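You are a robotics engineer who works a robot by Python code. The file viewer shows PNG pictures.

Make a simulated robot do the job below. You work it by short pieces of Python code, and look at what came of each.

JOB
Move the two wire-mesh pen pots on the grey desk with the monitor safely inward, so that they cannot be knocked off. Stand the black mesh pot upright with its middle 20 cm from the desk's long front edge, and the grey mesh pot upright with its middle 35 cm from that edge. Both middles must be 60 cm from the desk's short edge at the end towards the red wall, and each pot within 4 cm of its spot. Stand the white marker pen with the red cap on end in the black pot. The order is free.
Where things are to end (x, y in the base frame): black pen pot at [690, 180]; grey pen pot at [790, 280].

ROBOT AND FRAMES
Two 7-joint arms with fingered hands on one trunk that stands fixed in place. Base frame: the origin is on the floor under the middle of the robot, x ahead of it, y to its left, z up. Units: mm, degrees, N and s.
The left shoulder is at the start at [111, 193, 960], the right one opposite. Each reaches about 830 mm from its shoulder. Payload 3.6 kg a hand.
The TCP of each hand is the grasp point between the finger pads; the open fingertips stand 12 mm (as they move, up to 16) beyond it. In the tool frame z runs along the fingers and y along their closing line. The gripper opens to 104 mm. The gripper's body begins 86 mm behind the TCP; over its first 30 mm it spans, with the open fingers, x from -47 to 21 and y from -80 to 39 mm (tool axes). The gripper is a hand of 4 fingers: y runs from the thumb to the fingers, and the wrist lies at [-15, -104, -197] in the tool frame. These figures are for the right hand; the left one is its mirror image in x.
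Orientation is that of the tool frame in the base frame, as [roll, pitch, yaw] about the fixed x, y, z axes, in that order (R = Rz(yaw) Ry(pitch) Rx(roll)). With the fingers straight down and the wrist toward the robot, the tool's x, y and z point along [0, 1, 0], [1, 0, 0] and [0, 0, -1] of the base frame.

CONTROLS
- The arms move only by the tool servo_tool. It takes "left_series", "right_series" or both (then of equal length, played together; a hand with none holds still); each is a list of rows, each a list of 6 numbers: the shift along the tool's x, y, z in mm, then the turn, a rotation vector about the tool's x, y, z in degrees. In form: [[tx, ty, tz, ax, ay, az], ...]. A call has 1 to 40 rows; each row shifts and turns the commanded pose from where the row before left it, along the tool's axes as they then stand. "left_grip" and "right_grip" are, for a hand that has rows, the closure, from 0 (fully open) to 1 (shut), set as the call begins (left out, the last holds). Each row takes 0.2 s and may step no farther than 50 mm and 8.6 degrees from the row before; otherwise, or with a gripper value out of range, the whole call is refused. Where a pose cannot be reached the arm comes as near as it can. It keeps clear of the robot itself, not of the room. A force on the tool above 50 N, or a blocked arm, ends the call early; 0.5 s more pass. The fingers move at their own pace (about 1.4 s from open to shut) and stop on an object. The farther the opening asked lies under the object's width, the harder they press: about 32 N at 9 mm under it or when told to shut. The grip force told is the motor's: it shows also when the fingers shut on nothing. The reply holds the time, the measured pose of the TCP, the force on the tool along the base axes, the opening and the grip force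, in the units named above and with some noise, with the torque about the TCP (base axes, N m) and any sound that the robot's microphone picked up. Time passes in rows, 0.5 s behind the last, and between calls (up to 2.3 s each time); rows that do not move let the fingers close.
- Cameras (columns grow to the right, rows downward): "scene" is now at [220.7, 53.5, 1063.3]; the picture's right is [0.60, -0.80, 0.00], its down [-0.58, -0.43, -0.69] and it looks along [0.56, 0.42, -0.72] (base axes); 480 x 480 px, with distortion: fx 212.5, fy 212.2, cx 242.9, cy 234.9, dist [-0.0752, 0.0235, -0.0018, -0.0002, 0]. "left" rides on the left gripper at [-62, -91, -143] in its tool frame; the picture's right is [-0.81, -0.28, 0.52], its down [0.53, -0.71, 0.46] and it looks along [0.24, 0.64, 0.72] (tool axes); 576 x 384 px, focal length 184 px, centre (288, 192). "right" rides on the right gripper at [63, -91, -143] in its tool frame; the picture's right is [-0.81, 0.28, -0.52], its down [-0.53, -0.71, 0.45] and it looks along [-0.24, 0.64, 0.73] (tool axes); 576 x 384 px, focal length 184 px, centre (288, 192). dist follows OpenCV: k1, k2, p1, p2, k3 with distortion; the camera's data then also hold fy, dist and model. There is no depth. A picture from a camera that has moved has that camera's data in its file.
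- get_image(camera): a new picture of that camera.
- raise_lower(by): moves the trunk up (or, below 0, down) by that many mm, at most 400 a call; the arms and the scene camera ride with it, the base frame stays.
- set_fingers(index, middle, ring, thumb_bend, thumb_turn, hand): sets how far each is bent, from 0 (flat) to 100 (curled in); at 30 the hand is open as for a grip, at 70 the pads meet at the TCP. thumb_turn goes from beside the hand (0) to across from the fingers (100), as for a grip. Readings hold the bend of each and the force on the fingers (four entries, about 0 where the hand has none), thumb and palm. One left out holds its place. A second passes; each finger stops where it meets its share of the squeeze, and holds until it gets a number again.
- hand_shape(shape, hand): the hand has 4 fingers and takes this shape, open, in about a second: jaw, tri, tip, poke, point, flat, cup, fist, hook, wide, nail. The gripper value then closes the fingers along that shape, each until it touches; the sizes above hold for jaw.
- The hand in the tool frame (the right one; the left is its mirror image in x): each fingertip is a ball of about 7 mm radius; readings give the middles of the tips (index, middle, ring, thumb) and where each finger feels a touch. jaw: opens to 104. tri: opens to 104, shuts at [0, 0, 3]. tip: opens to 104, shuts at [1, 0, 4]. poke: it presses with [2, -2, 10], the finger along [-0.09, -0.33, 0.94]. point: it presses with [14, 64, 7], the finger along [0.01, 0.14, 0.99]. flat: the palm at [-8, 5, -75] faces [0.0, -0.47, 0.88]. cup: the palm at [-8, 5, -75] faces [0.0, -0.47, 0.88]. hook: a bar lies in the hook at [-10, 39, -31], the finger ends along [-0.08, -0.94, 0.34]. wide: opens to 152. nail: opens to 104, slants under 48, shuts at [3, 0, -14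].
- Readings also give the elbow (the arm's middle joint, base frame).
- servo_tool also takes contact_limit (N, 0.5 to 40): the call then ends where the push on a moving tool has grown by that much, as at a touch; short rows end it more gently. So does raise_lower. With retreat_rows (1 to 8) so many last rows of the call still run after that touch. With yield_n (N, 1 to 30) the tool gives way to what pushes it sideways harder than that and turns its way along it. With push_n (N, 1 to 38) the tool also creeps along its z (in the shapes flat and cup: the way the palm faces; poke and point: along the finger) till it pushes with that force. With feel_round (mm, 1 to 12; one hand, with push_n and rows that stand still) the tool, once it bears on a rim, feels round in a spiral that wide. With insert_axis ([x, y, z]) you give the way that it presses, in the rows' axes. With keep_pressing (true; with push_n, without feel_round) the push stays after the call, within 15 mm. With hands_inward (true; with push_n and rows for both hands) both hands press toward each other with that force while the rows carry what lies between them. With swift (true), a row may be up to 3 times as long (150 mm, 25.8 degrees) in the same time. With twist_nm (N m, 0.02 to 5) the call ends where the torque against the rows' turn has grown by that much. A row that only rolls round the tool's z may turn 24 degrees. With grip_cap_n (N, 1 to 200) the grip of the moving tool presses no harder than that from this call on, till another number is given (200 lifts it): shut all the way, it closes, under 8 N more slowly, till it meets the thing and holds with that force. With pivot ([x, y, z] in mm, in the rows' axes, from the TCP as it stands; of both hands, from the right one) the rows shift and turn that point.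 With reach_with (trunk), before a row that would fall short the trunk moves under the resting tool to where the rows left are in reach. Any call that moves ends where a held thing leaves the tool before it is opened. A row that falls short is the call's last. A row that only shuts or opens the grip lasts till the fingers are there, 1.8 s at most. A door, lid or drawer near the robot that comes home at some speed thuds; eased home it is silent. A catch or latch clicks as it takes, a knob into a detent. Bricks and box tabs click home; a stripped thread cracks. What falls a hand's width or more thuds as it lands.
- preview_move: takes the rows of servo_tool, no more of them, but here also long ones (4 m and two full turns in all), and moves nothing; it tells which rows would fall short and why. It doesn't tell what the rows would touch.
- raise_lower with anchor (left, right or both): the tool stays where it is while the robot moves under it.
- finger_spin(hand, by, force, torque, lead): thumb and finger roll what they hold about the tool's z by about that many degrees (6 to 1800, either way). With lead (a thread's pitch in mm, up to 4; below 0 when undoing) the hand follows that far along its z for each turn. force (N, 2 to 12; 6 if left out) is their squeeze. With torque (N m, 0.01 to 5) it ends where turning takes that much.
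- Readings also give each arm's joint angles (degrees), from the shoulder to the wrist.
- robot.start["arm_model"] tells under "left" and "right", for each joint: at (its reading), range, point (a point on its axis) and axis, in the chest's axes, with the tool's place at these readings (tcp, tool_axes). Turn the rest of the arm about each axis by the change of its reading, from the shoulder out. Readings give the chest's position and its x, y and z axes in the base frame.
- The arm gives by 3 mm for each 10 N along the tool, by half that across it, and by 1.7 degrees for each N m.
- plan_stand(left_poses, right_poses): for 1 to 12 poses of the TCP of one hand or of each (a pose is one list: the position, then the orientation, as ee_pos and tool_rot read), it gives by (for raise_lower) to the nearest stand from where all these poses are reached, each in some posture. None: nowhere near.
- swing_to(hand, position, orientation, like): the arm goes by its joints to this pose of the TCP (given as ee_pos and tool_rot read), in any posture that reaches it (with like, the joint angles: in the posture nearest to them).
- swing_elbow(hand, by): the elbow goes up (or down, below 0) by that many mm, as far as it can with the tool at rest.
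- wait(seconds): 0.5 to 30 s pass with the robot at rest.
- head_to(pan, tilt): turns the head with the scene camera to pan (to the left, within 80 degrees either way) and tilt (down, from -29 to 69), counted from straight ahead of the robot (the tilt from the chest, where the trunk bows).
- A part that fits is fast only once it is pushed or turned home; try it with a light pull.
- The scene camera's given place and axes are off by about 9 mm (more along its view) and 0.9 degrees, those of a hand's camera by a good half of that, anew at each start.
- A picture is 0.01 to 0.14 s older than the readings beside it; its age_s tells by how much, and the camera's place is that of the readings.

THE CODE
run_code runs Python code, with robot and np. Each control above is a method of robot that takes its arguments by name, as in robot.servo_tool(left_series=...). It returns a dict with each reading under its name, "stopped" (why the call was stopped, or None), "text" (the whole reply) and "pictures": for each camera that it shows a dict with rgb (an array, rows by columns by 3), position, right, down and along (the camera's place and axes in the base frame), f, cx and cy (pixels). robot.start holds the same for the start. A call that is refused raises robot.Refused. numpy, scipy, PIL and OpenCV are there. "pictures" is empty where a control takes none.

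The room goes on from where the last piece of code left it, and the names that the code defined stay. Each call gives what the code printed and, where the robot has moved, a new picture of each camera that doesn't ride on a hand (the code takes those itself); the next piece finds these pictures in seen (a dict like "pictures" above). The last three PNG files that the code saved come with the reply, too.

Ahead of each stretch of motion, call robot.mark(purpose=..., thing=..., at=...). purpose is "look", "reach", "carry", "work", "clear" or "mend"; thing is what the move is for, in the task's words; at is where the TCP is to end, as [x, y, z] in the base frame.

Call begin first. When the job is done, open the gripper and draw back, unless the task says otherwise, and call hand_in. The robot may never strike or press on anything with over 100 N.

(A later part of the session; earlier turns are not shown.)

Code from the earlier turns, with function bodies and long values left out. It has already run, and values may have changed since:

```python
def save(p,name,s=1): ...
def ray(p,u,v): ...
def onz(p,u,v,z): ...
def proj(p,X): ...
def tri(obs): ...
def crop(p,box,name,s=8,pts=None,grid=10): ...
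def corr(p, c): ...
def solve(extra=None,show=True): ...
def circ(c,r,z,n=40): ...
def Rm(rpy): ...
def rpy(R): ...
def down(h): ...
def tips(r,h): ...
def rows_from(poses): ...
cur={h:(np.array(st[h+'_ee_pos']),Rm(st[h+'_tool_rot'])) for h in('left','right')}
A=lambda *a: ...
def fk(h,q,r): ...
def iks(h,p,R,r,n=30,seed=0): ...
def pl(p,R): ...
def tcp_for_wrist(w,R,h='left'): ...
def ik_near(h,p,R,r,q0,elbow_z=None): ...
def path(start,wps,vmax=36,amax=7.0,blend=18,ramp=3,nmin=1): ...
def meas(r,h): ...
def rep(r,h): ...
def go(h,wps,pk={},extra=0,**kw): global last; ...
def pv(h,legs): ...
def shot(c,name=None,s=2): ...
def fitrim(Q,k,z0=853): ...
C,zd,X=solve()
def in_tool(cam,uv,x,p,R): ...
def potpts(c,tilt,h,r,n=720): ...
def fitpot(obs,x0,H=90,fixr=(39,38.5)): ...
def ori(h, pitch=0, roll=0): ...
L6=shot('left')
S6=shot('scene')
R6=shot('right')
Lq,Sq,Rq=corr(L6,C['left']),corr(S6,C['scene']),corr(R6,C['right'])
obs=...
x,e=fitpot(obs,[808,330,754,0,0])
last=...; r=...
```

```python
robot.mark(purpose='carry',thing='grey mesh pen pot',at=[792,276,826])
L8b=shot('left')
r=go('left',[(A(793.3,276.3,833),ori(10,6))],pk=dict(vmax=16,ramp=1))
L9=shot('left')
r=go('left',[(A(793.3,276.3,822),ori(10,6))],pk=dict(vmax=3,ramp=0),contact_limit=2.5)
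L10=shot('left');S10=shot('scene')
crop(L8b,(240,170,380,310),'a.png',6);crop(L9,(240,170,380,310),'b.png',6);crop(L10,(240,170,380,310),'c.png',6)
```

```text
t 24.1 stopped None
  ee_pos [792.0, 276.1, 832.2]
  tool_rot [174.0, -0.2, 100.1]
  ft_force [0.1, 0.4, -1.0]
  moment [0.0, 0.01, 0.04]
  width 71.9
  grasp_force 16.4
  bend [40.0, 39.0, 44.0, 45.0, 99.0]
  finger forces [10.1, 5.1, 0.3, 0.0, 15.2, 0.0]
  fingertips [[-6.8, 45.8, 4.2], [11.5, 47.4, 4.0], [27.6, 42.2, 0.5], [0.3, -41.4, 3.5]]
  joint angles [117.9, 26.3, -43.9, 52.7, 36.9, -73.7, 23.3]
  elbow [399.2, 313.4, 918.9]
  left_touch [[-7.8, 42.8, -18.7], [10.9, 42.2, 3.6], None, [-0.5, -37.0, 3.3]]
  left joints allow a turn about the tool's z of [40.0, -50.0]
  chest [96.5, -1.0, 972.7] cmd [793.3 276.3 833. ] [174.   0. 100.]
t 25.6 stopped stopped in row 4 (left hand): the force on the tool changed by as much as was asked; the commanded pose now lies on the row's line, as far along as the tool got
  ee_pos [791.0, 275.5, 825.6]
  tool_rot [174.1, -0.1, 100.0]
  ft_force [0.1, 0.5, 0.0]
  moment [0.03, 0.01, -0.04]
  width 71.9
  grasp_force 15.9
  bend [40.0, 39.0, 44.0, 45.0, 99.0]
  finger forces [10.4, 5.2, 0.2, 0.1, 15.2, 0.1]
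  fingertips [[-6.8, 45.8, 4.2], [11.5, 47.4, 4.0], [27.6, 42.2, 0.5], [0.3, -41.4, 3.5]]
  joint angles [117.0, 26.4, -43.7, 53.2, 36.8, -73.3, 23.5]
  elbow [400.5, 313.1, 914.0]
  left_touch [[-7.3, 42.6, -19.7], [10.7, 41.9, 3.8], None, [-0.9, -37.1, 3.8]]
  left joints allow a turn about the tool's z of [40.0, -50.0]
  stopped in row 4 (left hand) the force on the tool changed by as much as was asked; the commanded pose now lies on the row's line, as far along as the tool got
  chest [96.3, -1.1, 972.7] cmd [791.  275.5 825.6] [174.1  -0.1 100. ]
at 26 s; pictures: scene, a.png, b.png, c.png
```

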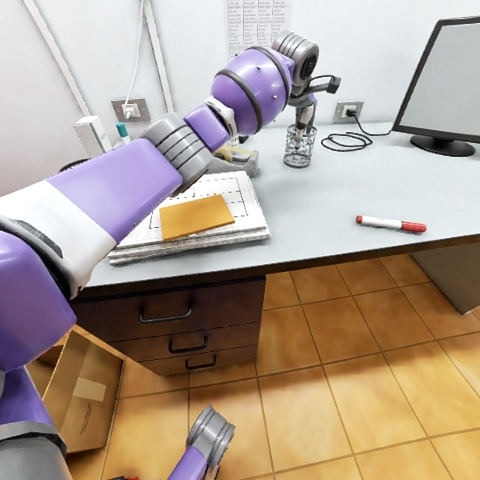

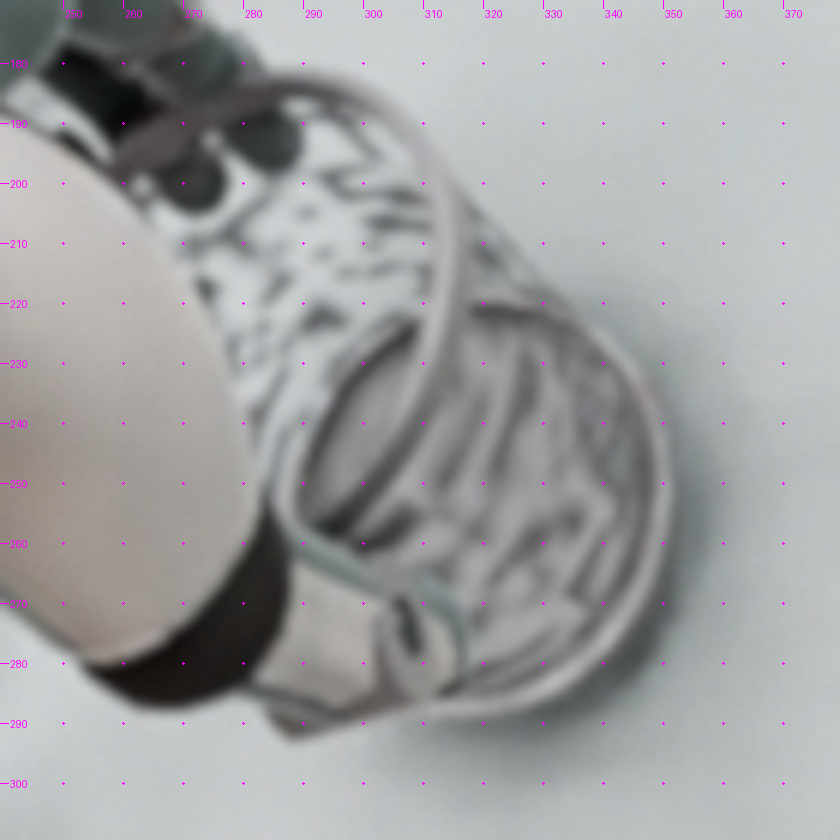

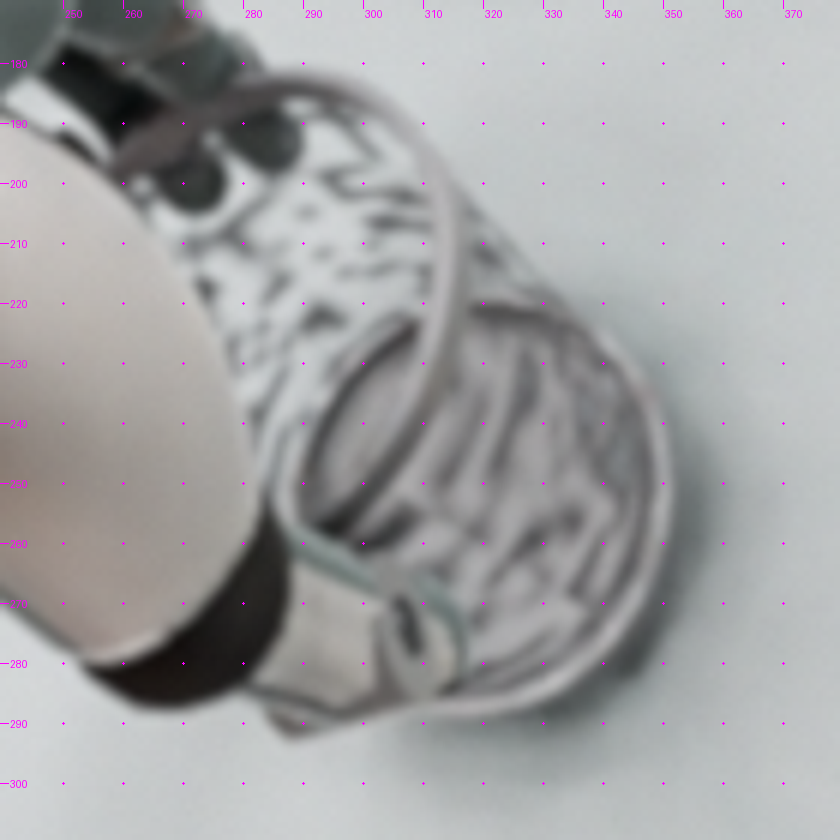

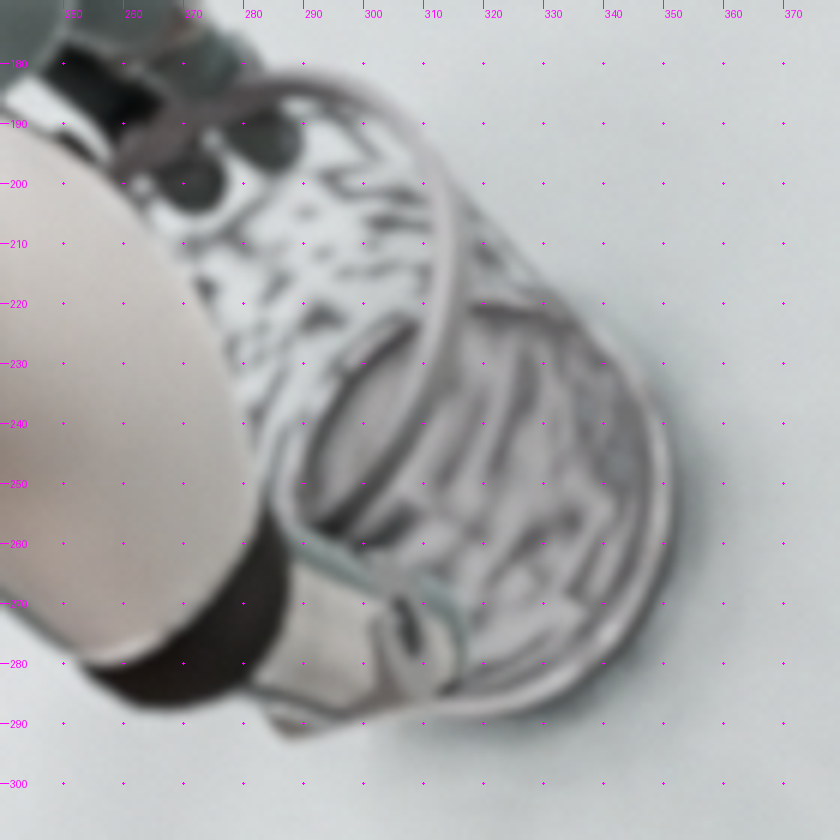

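```python
cur['left']=(A(792.5,276,825.6),ori(10,6))
for hh in(-30,0,30,60):
  for z in(826,900):
    for ez in(880,930,980):
      q,c=ik_near('left',A(334,583,z),ori(hh,4),last,[40,80,35,80,90,-100,hh-30],ez);print(hh,z,ez,q,round(c,2),fk('left',q,last)[2][3])
for hh in(-30,0,30,60):
    legs=[(A(792.5,276,875),ori(10,6)),(A(660,270,915),ori(10,5)),(A(420,480,915),ori(hh*.7,4)),(A(334,583,895),ori(hh,4)),(A(334,583,826),ori(hh,4)),(A(334,583,905),ori(hh,4)),(A(440,360,915),ori(hh/2,4)),(A(686,174,880),ori(0,4)),(A(686,174,826),ori(0,4))]
    print(hh,robot.preview_move(left_series=rows_from(path(cur['left'],legs,vmax=50,blend=8)))['text'][:230])
```

```text
-30 826 880 [ -2.2  65.5  79.5  84.4 102.4 -98.3 -52.1] 0.02 [ 46.2 487.4 880. ]
-30 826 930 [-31.5  66.4  92.3  84.4 115.5 -86.2 -56.3] 0.04 [ 18.2 489.1 929.9]
-30 826 980 [-57.2  65.  103.2  84.4 128.3 -76.5 -62.4] 0.07 [  7.  486.2 979.9]
-30 900 880 [  24.5   72.    73.3   79.8   93.8 -115.   -45.5] 0.54 [101.  496.9 890.2]
-30 900 930 [ -18.2   73.    98.    79.8  108.3 -101.7  -48.3] 0.04 [ 55.6 498.4 929.9]
-30 900 980 [-54.5  69.2 117.   79.8 122.5 -89.9 -53.9] 0.08 [ 26.5 492.4 979.9]
0 826 880 [-16.2  57.7  87.9 102.   92.1 -81.1 -20.5] 0.03 [ -5.9 470.8 880. ]
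0 826 930 [-36.8  57.4  95.5 102.  101.3 -69.3 -22. ] 0.05 [-29. 470. 930.]
0 826 980 [-55.3  55.8 101.9 102.  110.9 -58.8 -25.4] 0.08 [-38.9 465.6 980. ]
0 900 880 [   2.    65.8   89.6   97.6   86.8 -100.1  -16.8] 0.02 [ 49.4 488.1 880. ]
0 900 930 [-30.5  63.9 105.9  97.6  98.8 -85.3 -17.5] 0.05 [  3.1 484.  929.9]
0 900 980 [-53.2  59.8 115.2  97.6 109.3 -73.4 -20.6] 0.08 [-21.7 474.4 979.9]
30 826 880 [-19.2  55.1  88.1 116.1  70.9 -79.7  17.7] 0.04 [-20.8 464.1 880. ]
30 826 930 [-37.9  54.7  95.9 116.1  76.3 -68.7  21.1] 0.06 [-42.1 463.  930. ]
30 826 980 [-54.8  53.1 102.5 116.1  81.2 -58.1  23.4] 0.08 [-51.9 458.1 980. ]
30 900 880 [ -4.4  63.5  91.9 111.6  70.7 -98.2  15.5] 0.03 [ 31.8 483.8 880. ]
30 900 930 [-32.3  61.4 106.9 111.6  79.3 -84.7  19.1] 0.06 [-10.1 478.7 930. ]
30 900 980 [-52.8  57.2 116.  111.6  86.3 -72.8  20.7] 0.08 [-34.6 468.  980. ]
60 826 880 [-14.6  59.8  81.6 123.2  51.3 -95.9  52.5] 0.04 [  6.5 475.7 880. ]
60 826 930 [-35.8  60.3  93.4 123.2  56.7 -86.7  59.2] 0.06 [-14.3 476.9 930. ]
60 826 980 [-55.4  58.7 104.1 123.2  60.9 -77.5  64.8] 0.08 [-24.9 472.9 980. ]
60 900 880 [   5.3   67.3   80.3  118.6   51.2 -112.6   44.2] 0.03 [ 62.3 490.5 880. ]
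60 900 930 [ -28.    67.   102.5  118.6   60.7 -101.2   52.2] 0.05 [ 20.5 489.8 929.9]
60 900 980 [-53.1  63.  117.7 118.6  67.5 -90.4  57.5] 0.08 [ -5.9 481.3 979.9]
-30 every row is in reach
left fingertips at the last pose, as now bent (base frame): [[732.0, 168.0, 825.0], [733.0, 185.0, 825.0], [727.0, 202.0, 829.0], [644.0, 174.0, 820.0]]
0 every row is in reach
left fingertips at the last pose, as now bent (base frame): [[732.0, 168.0, 825.0], [733.0, 185.0, 825.0], [727.0, 202.0, 829.0], [644.0, 174.0, 820.0]]
30 every row is in reach
left fingertips at the last pose, as now bent (base frame): [[732.0, 168.0, 825.0], [733.0, 185.0, 825.0], [727.0, 202.0, 829.0], [644.0, 174.0, 820.0]]
60 every row is in reach
left fingertips at the last pose, as now bent (base frame): [[732.0, 168.0, 825.0], [733.0, 185.0, 825.0], [727.0, 202.0, 829.0], [644.0, 174.0, 820.0]]
at 26 s; pictures: scene
```

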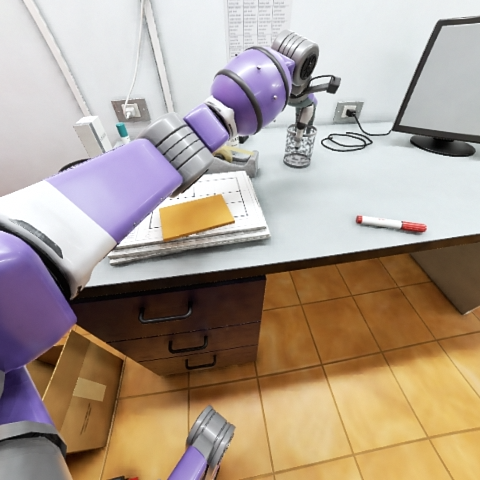

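```python
robot.mark(purpose='clear',thing='grey mesh pen pot',at=[792,276,875])
r=robot.servo_tool(left_series=[[0]*6],left_grip=0.0);last=r;print(r['left_width'],r['left_finger forces'],r['left_ft_force'])
r=go('left',[(A(793.5,276,875),ori(10,6))],pk=dict(vmax=18,ramp=1))
robot.mark(purpose='reach',thing='black mesh pen pot',at=[335,580,890])
if not r['stopped']:
    r=go('left',[(A(760,274,905),ori(10,6)),(A(640,280,930),ori(8,6)),(A(420,480,935),ori(0,6)),(A(336,580,890),ori(0,6))],pk=dict(vmax=38,blend=22,ramp=2))
L11=shot('left','a.png');S11=shot('scene','b.png',2.5);R11=shot('right','c.png')
```

```text
97.2 [0.0, 0.1, 0.0, 0.1, 0.1, 0.0] [0.2, 0.2, 1.3]
t 32.4 stopped None
  ee_pos [793.4, 277.0, 874.7]
  tool_rot [174.0, -0.1, 100.0]
  ft_force [0.4, -0.2, 0.3]
  moment [-0.02, 0.01, 0.01]
  width 97.2
  grasp_force 0.2
  bend [30.0, 30.0, 30.0, 33.0, 97.0]
  finger forces [0.0, 0.0, 0.1, 0.0, 0.1, 0.0]
  fingertips [[-5.9, 59.0, 2.6], [10.5, 58.5, 4.1], [28.3, 60.6, -0.3], [0.2, -59.4, 1.2]]
  joint angles [123.3, 24.3, -42.9, 48.5, 37.1, -76.5, 20.6]
  elbow [404.1, 301.2, 948.5]
  left joints allow a turn about the tool's z of [30.0, -40.0]
  chest [96.4, -1.1, 972.7] cmd [793.5 276.  875. ] [174.   0. 100.]
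t 36.9 stopped None
  ee_pos [335.7, 579.7, 889.8]
  tool_rot [173.8, 0.1, 90.1]
  ft_force [-0.3, -0.3, -0.1]
  moment [0.0, -0.02, 0.0]
  width 97.2
  grasp_force 0.0
  bend [30.0, 30.0, 30.0, 33.0, 97.0]
  finger forces [0.0, 0.1, 0.1, 0.0, 0.0, 0.1]
  fingertips [[-5.9, 59.0, 2.6], [10.5, 58.5, 4.1], [28.3, 60.6, -0.3], [0.2, -59.4, 1.2]]
  joint angles [112.0, 126.4, -63.8, 100.0, 120.6, -59.6, -26.4]
  elbow [-42.1, 460.7, 1023.4]
  left joints allow a turn about the tool's z of [70.0, -220.0]
  chest [95.9, -0.7, 972.5] cmd [336. 580. 890.] [174.   0.  90.]
at 40 s; pictures: scene, a.png, b.png, c.png
```

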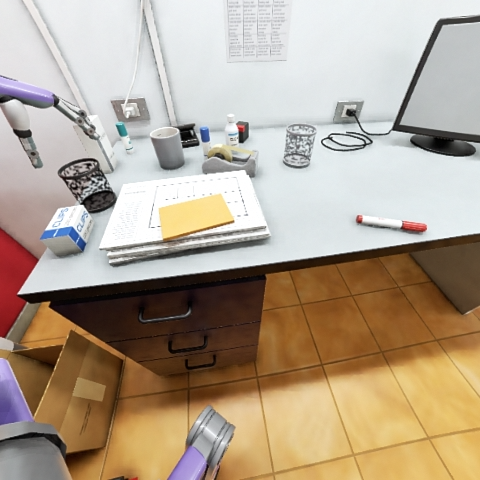

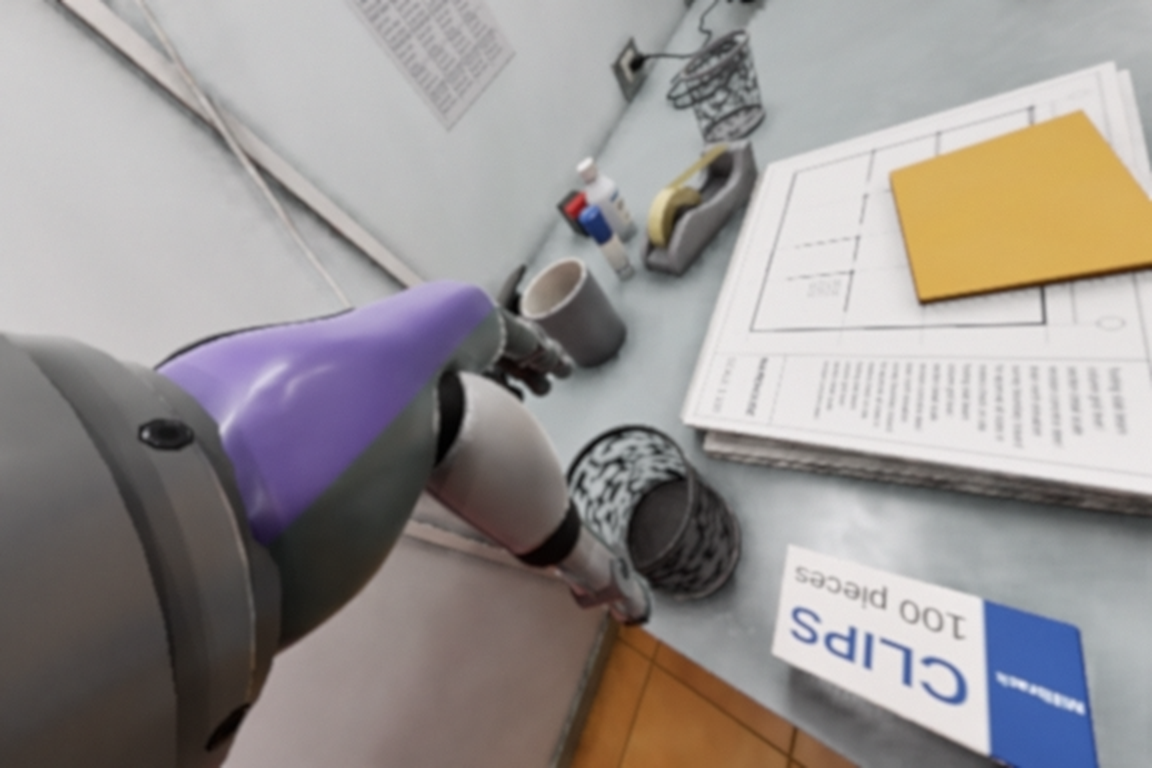

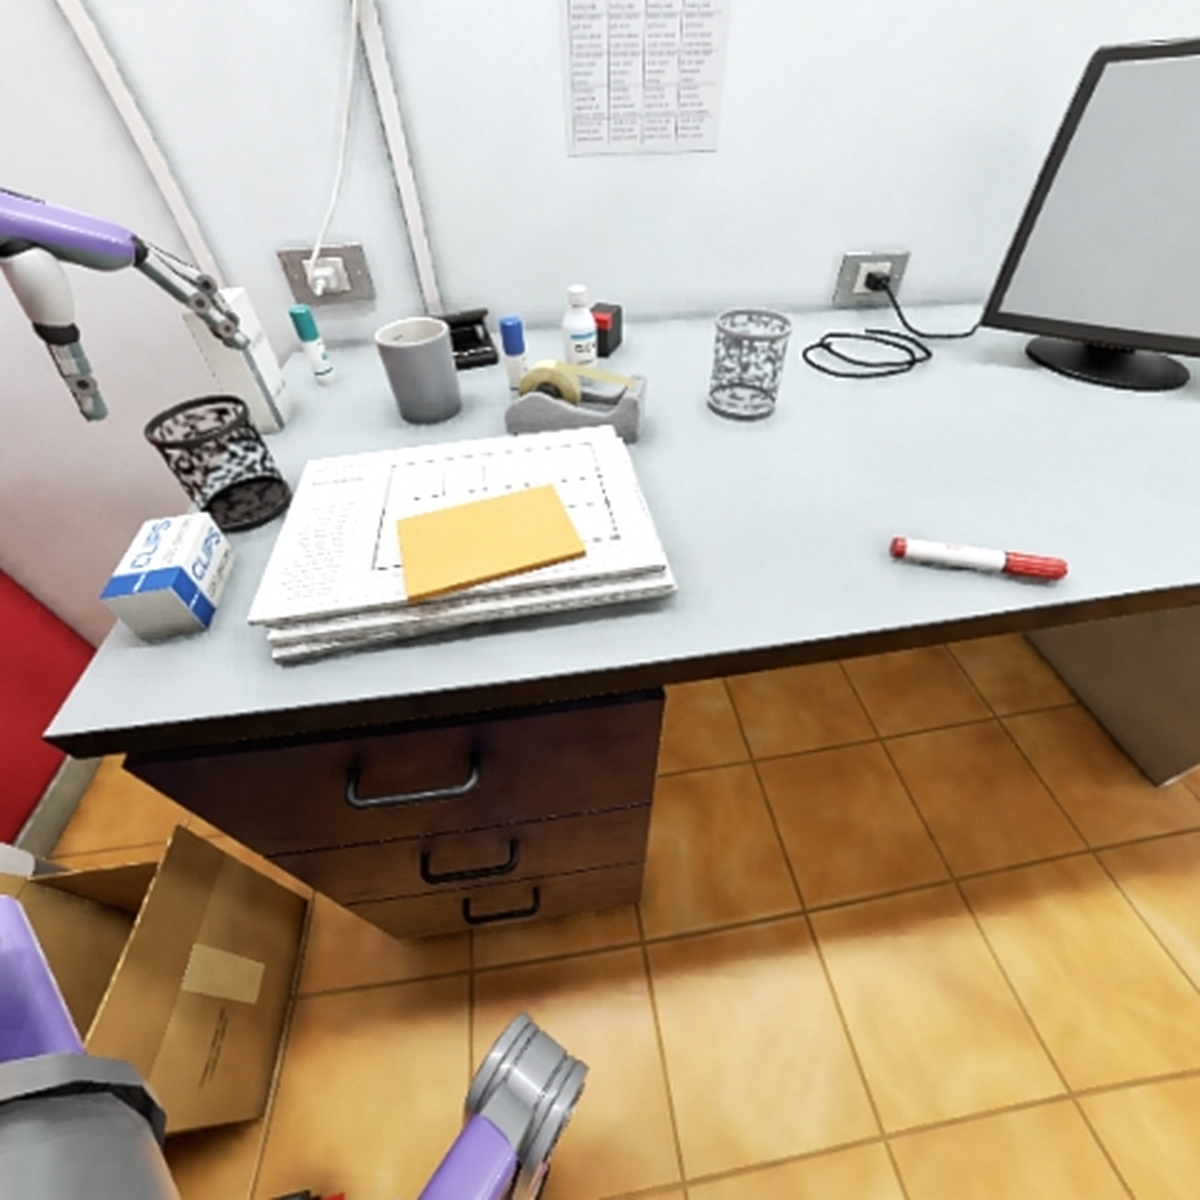

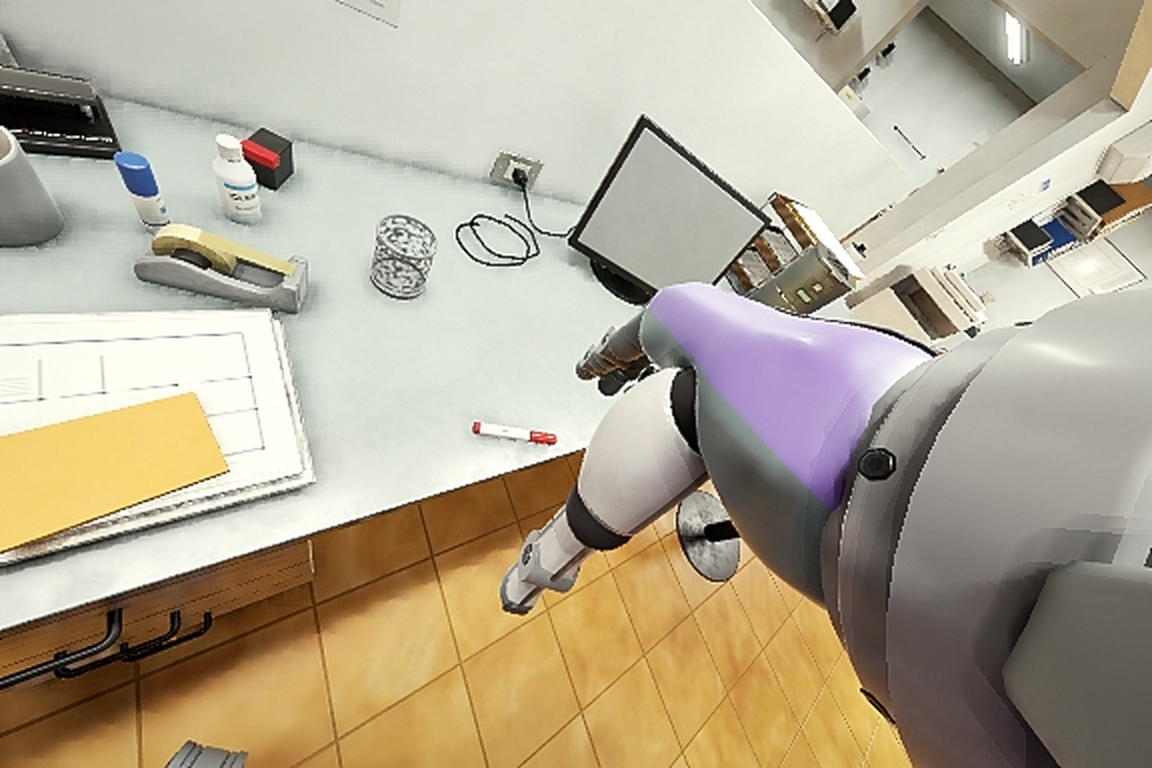

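```python
Lq=corr(L11,C['left'])
pp=np.vstack([circ((333.5,584.5),39.3,844),circ((333.5,584.5),38.5,754)])
crop(Lq,(265,195,385,315),'a.png',8,pts=proj(Lq,pp))
Sq,Rq=corr(S11,C['scene']),corr(R11,C['right'])
pp=np.vstack([circ((790,280),39.3,845),circ((790,280),38.5,755)])
crop(Sq,(268,110,332,178),'b.png',12,pts=proj(Sq,pp));crop(Rq,(170,95,235,160),'c.png',12,pts=proj(Rq,pp))
```

```text
at 40 s; pictures: a.png, b.png, c.png
```

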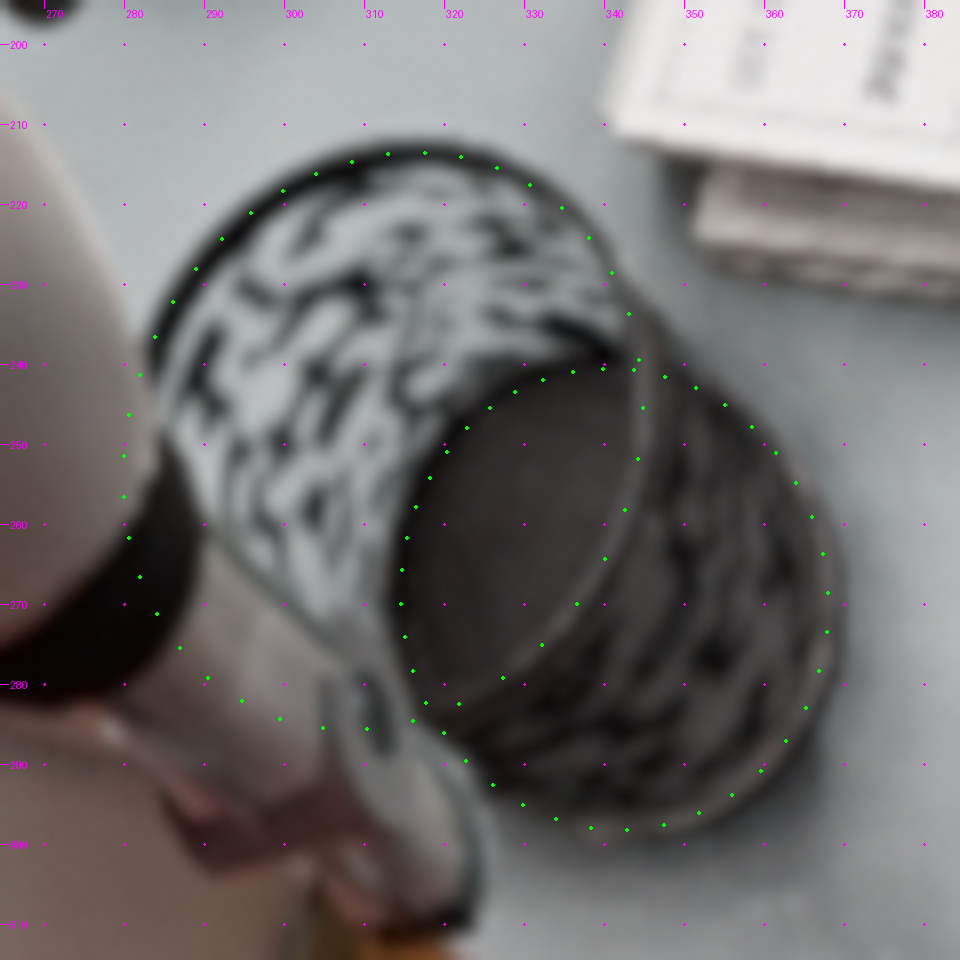

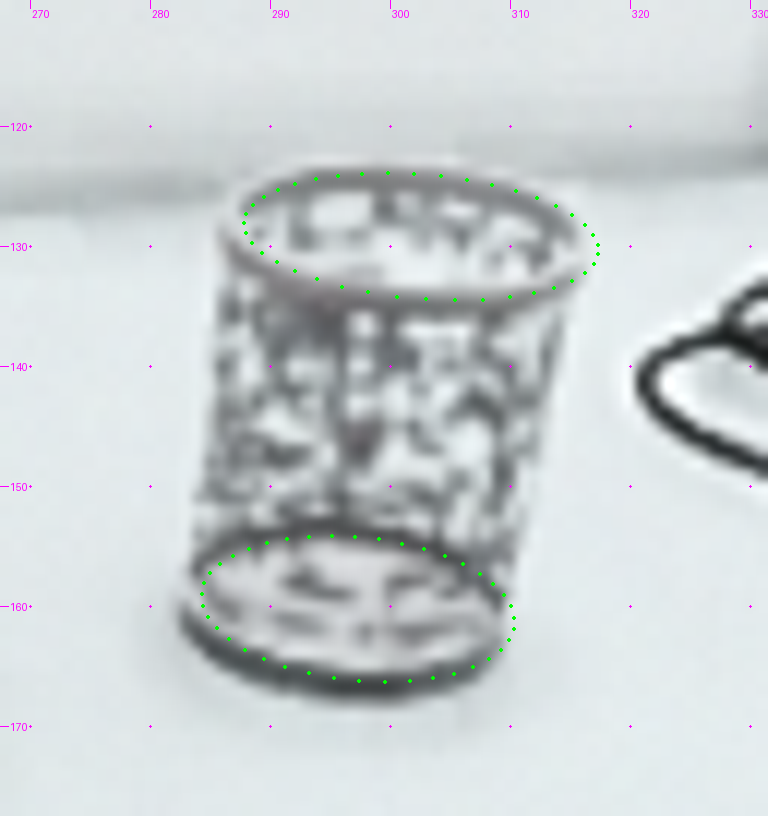

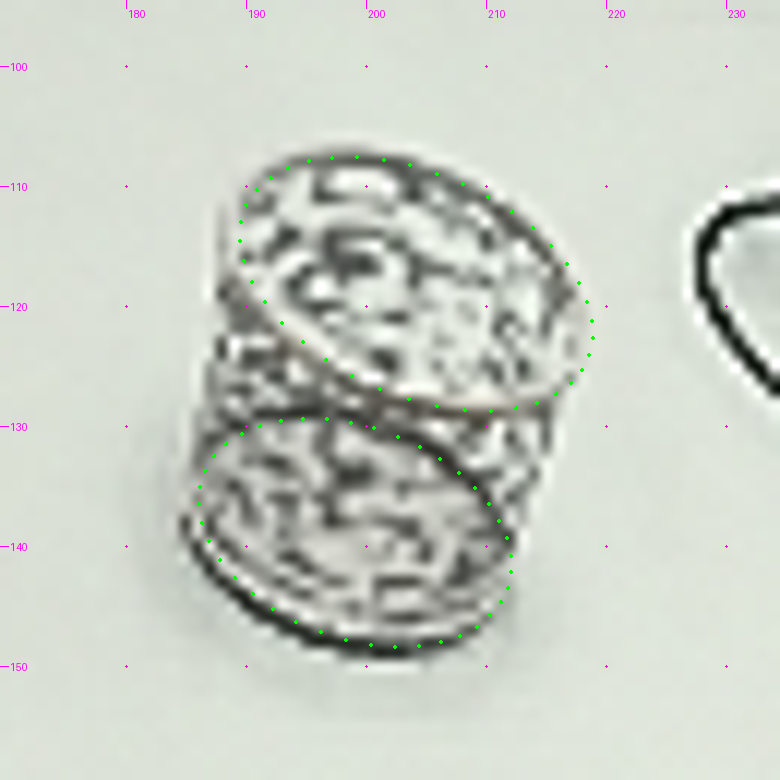

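```python
robot.mark(purpose='reach',thing='black mesh pen pot',at=[335,580,826])
r=go('left',[(A(335.5,580.3,825.5),ori(0,6))],pk=dict(vmax=16,ramp=2))
if not r['stopped'] and max(r['left_finger forces'])<2:
    r=robot.servo_tool(left_series=[[0]*6],left_grip=1.0,grip_cap_n=16);last=r;rep(r,'left')
    L12=shot('left');zg=r['left_ee_pos'][2]
    robot.mark(purpose='carry',thing='black mesh pen pot',at=[687,173,826])
    r=go('left',[(A(335.5,580.3,850),ori(0,6)),(A(342,560,895),ori(0,6))],pk=dict(vmax=18,ramp=2,blend=10))
    L13=shot('left')
    crop(L12,(240,170,380,310),'a.png',6);crop(L13,(240,170,380,310),'b.png',6)
```

```text
t 42.2 stopped None
  ee_pos [335.1, 581.1, 825.5]
  tool_rot [174.0, -0.1, 90.1]
  ft_force [0.1, -0.1, 0.4]
  moment [-0.01, -0.01, 0.0]
  width 97.2
  grasp_force 0.1
  bend [30.0, 30.0, 30.0, 33.0, 97.0]
  finger forces [0.0, 0.0, 0.0, 0.0, 0.0, 0.0]
  fingertips [[-5.9, 59.0, 2.6], [10.5, 58.5, 4.1], [28.3, 60.6, -0.3], [0.2, -59.4, 1.2]]
  joint angles [114.8, 126.9, -76.1, 103.2, 119.1, -50.3, -29.9]
  elbow [-39.9, 459.4, 1012.0]
  left joints allow a turn about the tool's z of [90.0, -220.0]
  chest [95.9, -0.7, 972.5] cmd [335.5 580.3 825.5] [174.   0.  90.]
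t 43.8 stopped None
  ee_pos [335.2, 581.1, 825.7]
  tool_rot [174.0, -0.1, 90.1]
  ft_force [0.2, 0.5, 0.3]
  moment [0.0, -0.02, -0.04]
  width 74.9
  grasp_force 6.7
  bend [42.0, 42.0, 46.0, 40.0, 99.0]
  finger forces [0.1, 1.0, 0.1, 0.1, 0.9, 0.0]
  fingertips [[-5.7, 43.2, 4.3], [11.0, 42.7, 4.4], [28.2, 37.5, -0.3], [-0.8, -47.9, 3.0]]
  joint angles [114.8, 126.9, -76.1, 103.3, 119.1, -50.3, -29.8]
  elbow [-39.9, 459.4, 1012.0]
  left_mean force [0.03, 0.0, 0.08]
  left_touch [None, [9.7, 37.5, 2.8], None, [-0.5, -40.8, 3.2]]
  right_mean force [0.01, -0.4, -0.21]
  left joints allow a turn about the tool's z of [90.0, -220.0]
  chest [95.9, -0.7, 972.5] cmd [335.5 580.3 825.5] [174.   0.  90.]
t 45.4 stopped None
  ee_pos [341.7, 560.7, 895.0]
  tool_rot [174.0, -0.2, 90.1]
  ft_force [0.6, 0.2, -0.5]
  moment [0.03, 0.01, -0.02]
  width 73.3
  grasp_force 15.9
  bend [42.0, 42.0, 46.0, 42.0, 99.0]
  finger forces [10.2, 3.8, 0.0, 0.0, 14.1, 0.1]
  fingertips [[-6.0, 42.2, 3.9], [11.4, 44.3, 4.1], [28.3, 39.1, -0.1], [0.4, -44.1, 3.1]]
  joint angles [110.4, 127.3, -61.8, 104.3, 119.7, -58.1, -22.1]
  elbow [-41.4, 456.8, 1028.8]
  left_touch [[-6.1, 38.6, 3.8], [8.6, 39.0, 3.3], None, [-0.2, -39.0, 3.7]]
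  left joints allow a turn about the tool's z of [80.0, -210.0]
  chest [95.9, -0.7, 972.5] cmd [342. 560. 895.] [174.   0.  90.]
at 45 s; pictures: scene, a.png, b.png
```

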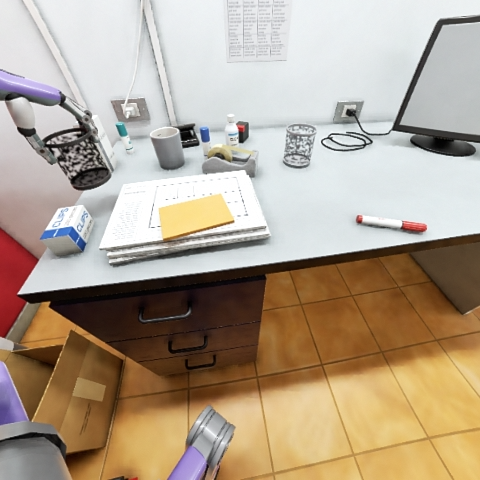

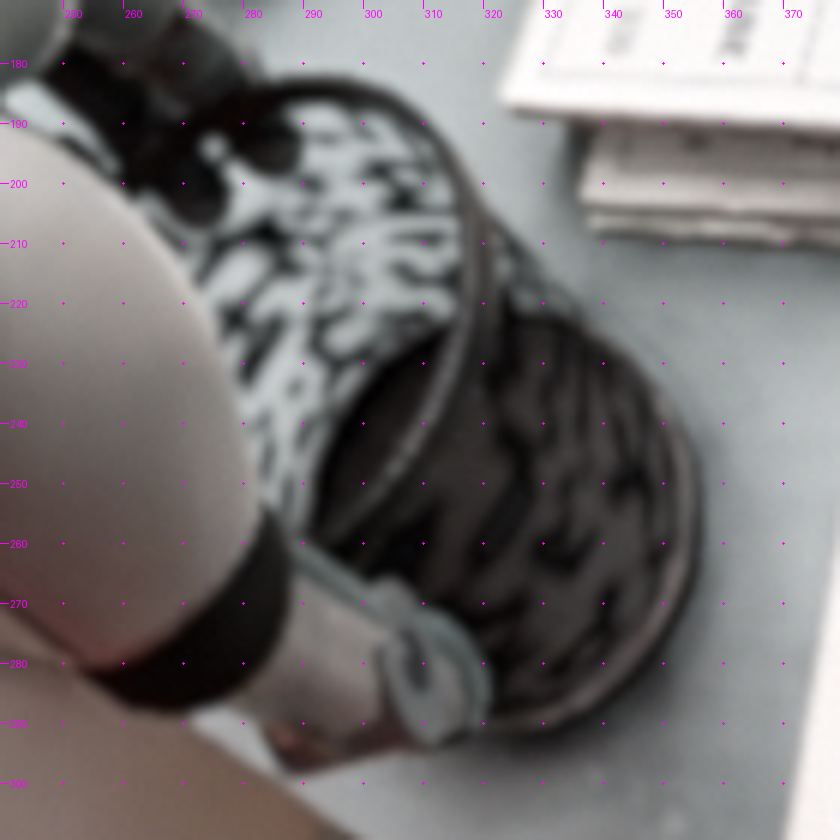

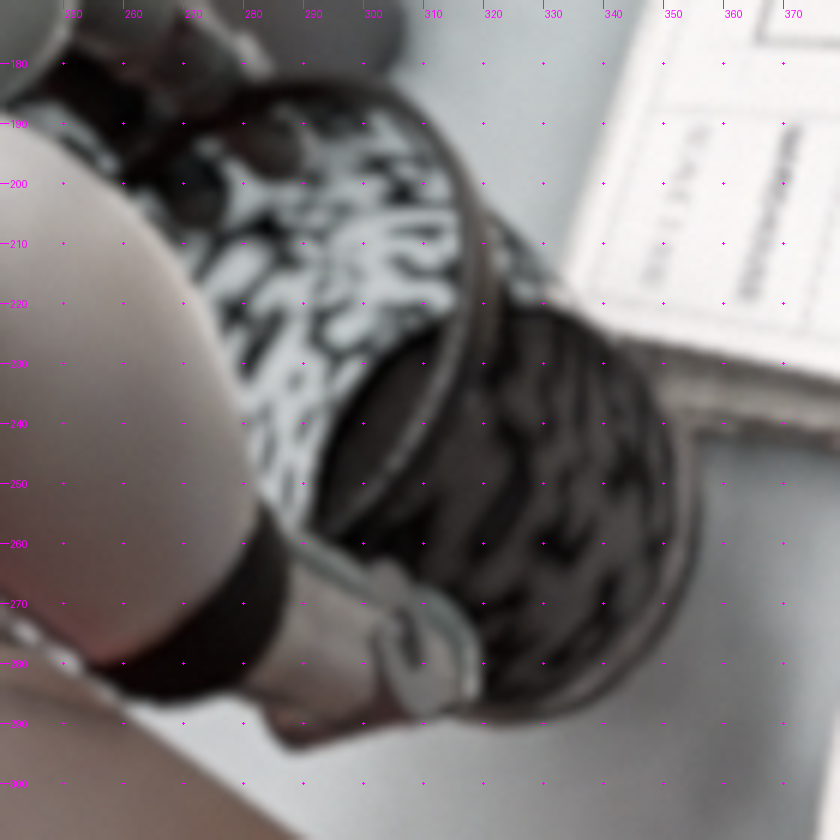

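```python
legs=[(A(400,420,902),ori(0,6)),(A(560,245,898),ori(0,6)),(A(670,182,880),ori(0,6)),(A(689.5,175.5,855),ori(0,6))]
pk=dict(vmax=28,blend=20,ramp=3)
t=robot.preview_move(left_series=rows_from(path(cur['left'],legs,**pk)))['text'];print(t[:200])
if t.startswith('every row'):
    robot.mark(purpose='carry',thing='black mesh pen pot',at=[689,175,826])
    r=go('left',legs,pk=pk)
    L14=shot('left');crop(L14,(240,170,380,310),'a.png',6)
```

```text
every row is in reach
left fingertips at the last pose, as now bent (base frame): [[732.0, 170.0, 855.0], [733.0, 187.0, 855.0], [728.0, 204.0, 859.0], [646.0, 176.0, 847.0]]
t 50.5 stopped None
  ee_pos [688.5, 176.5, 853.5]
  tool_rot [174.1, -0.1, 90.2]
  ft_force [0.3, 0.7, -1.5]
  moment [0.0, 0.02, 0.02]
  width 73.2
  grasp_force 15.8
  bend [42.0, 42.0, 46.0, 42.0, 99.0]
  finger forces [9.8, 4.5, 0.0, 0.0, 14.0, 0.1]
  fingertips [[-6.0, 42.2, 3.9], [10.9, 42.8, 4.2], [28.3, 39.1, -0.1], [0.4, -44.1, 3.1]]
  joint angles [-18.2, 141.1, 58.0, 92.1, 77.0, -51.8, 60.3]
  elbow [339.4, 369.5, 1080.2]
  left_touch [[-6.4, 38.3, 4.3], [9.6, 39.3, 3.6], None, [-0.7, -39.3, 4.2]]
  left joints allow a turn about the tool's z of [80.0, -30.0]
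  chest [98.1, -0.3, 971.0] cmd [689.5 175.5 855. ] [174.   0.  90.]
at 51 s; pictures: scene, a.png
```

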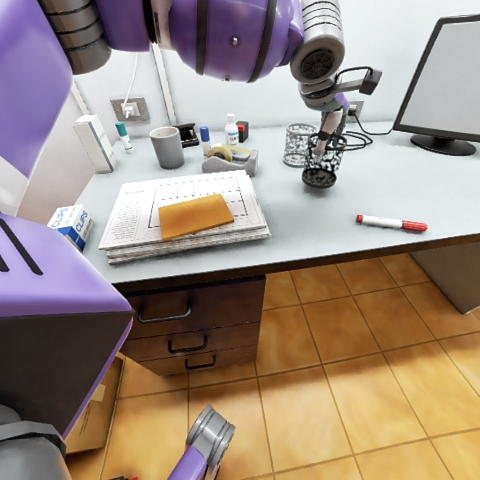

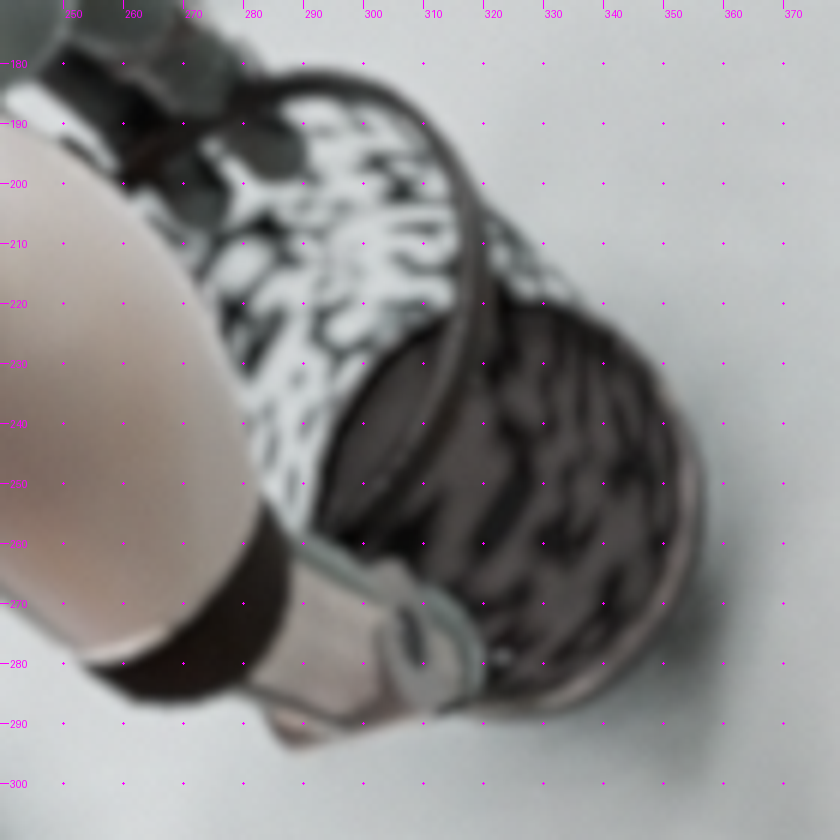

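```python
r=go('left',[(A(689.5,175.5,822),ori(0,6))],pk=dict(vmax=4.5,ramp=0),contact_limit=2.5)
if r['stopped'] and r['left_ee_pos'][2]<830:
    cur['left']=(A(689.3,175.8,r['left_ee_pos'][2]+.5),ori(0,6))
    robot.mark(purpose='clear',thing='black mesh pen pot',at=[450,420,950])
    r=robot.servo_tool(left_series=[[0]*6],left_grip=0.0);last=r;print(r['left_width'],r['left_finger forces'],r['left_ft_force'])
    legs=[(A(690,175.8,890),ori(0,6)),(A(620,240,935),ori(0,6)),(A(450,420,950),ori(0,6))]
    r=go('left',legs,pk=dict(vmax=34,blend=12,ramp=3))
L15=shot('left','a.png');S15=shot('scene','b.png',2.5);R15=shot('right','c.png')
```

```text
t 52.8 stopped stopped in row 8 (left hand): the force on the tool changed by as much as was asked; the commanded pose now lies on the row's line, as far along as the tool got
  ee_pos [689.5, 175.4, 826.0]
  tool_rot [174.1, -0.1, 90.1]
  ft_force [0.1, 0.2, -1.0]
  moment [0.03, -0.03, 0.0]
  width 73.2
  grasp_force 15.6
  bend [42.0, 42.0, 46.0, 42.0, 99.0]
  finger forces [10.0, 4.5, 0.1, 0.0, 13.9, 0.0]
  fingertips [[-6.0, 42.2, 3.9], [10.9, 42.8, 4.2], [28.3, 39.1, -0.1], [0.4, -44.1, 3.1]]
  joint angles [-20.4, 141.2, 56.4, 92.9, 73.5, -49.5, 63.6]
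  elbow [346.8, 369.5, 1072.9]
  left_touch [[-4.7, 38.0, 4.3], [8.8, 38.4, 3.1], None, [-1.4, -39.6, 4.8]]
  left joints allow a turn about the tool's z of [80.0, -30.0]
  stopped in row 8 (left hand) the force on the tool changed by as much as was asked; the commanded pose now lies on the row's line, as far along as the tool got
  chest [97.8, -0.5, 971.2] cmd [689.5 175.4 826. ] [174.1  -0.1  90.1]
98.1 [0.1, 0.0, 0.0, 0.1, 0.1, 0.1] [-0.3, 0.0, 0.3]
t 61.8 stopped None
  ee_pos [449.2, 419.5, 950.4]
  tool_rot [173.7, 0.0, 90.0]
  ft_force [-0.3, -0.5, 0.1]
  moment [0.02, 0.01, 0.01]
  width 98.1
  grasp_force 0.1
  bend [31.0, 30.0, 30.0, 34.0, 97.0]
  finger forces [0.1, 0.0, 0.0, 0.0, 0.0, 0.0]
  fingertips [[-5.7, 56.6, 3.4], [11.0, 59.2, 4.3], [28.0, 58.7, 0.2], [-0.1, -59.5, 2.3]]
  joint angles [18.4, 83.1, 63.7, 116.1, 86.8, -90.1, 20.0]
  elbow [121.3, 503.5, 945.0]
  left joints allow a turn about the tool's z of [170.0, -170.0]
  chest [97.3, -0.9, 971.6] cmd [450. 420. 950.] [174.   0.  90.]
at 65 s; pictures: scene, a.png, b.png, c.png
```

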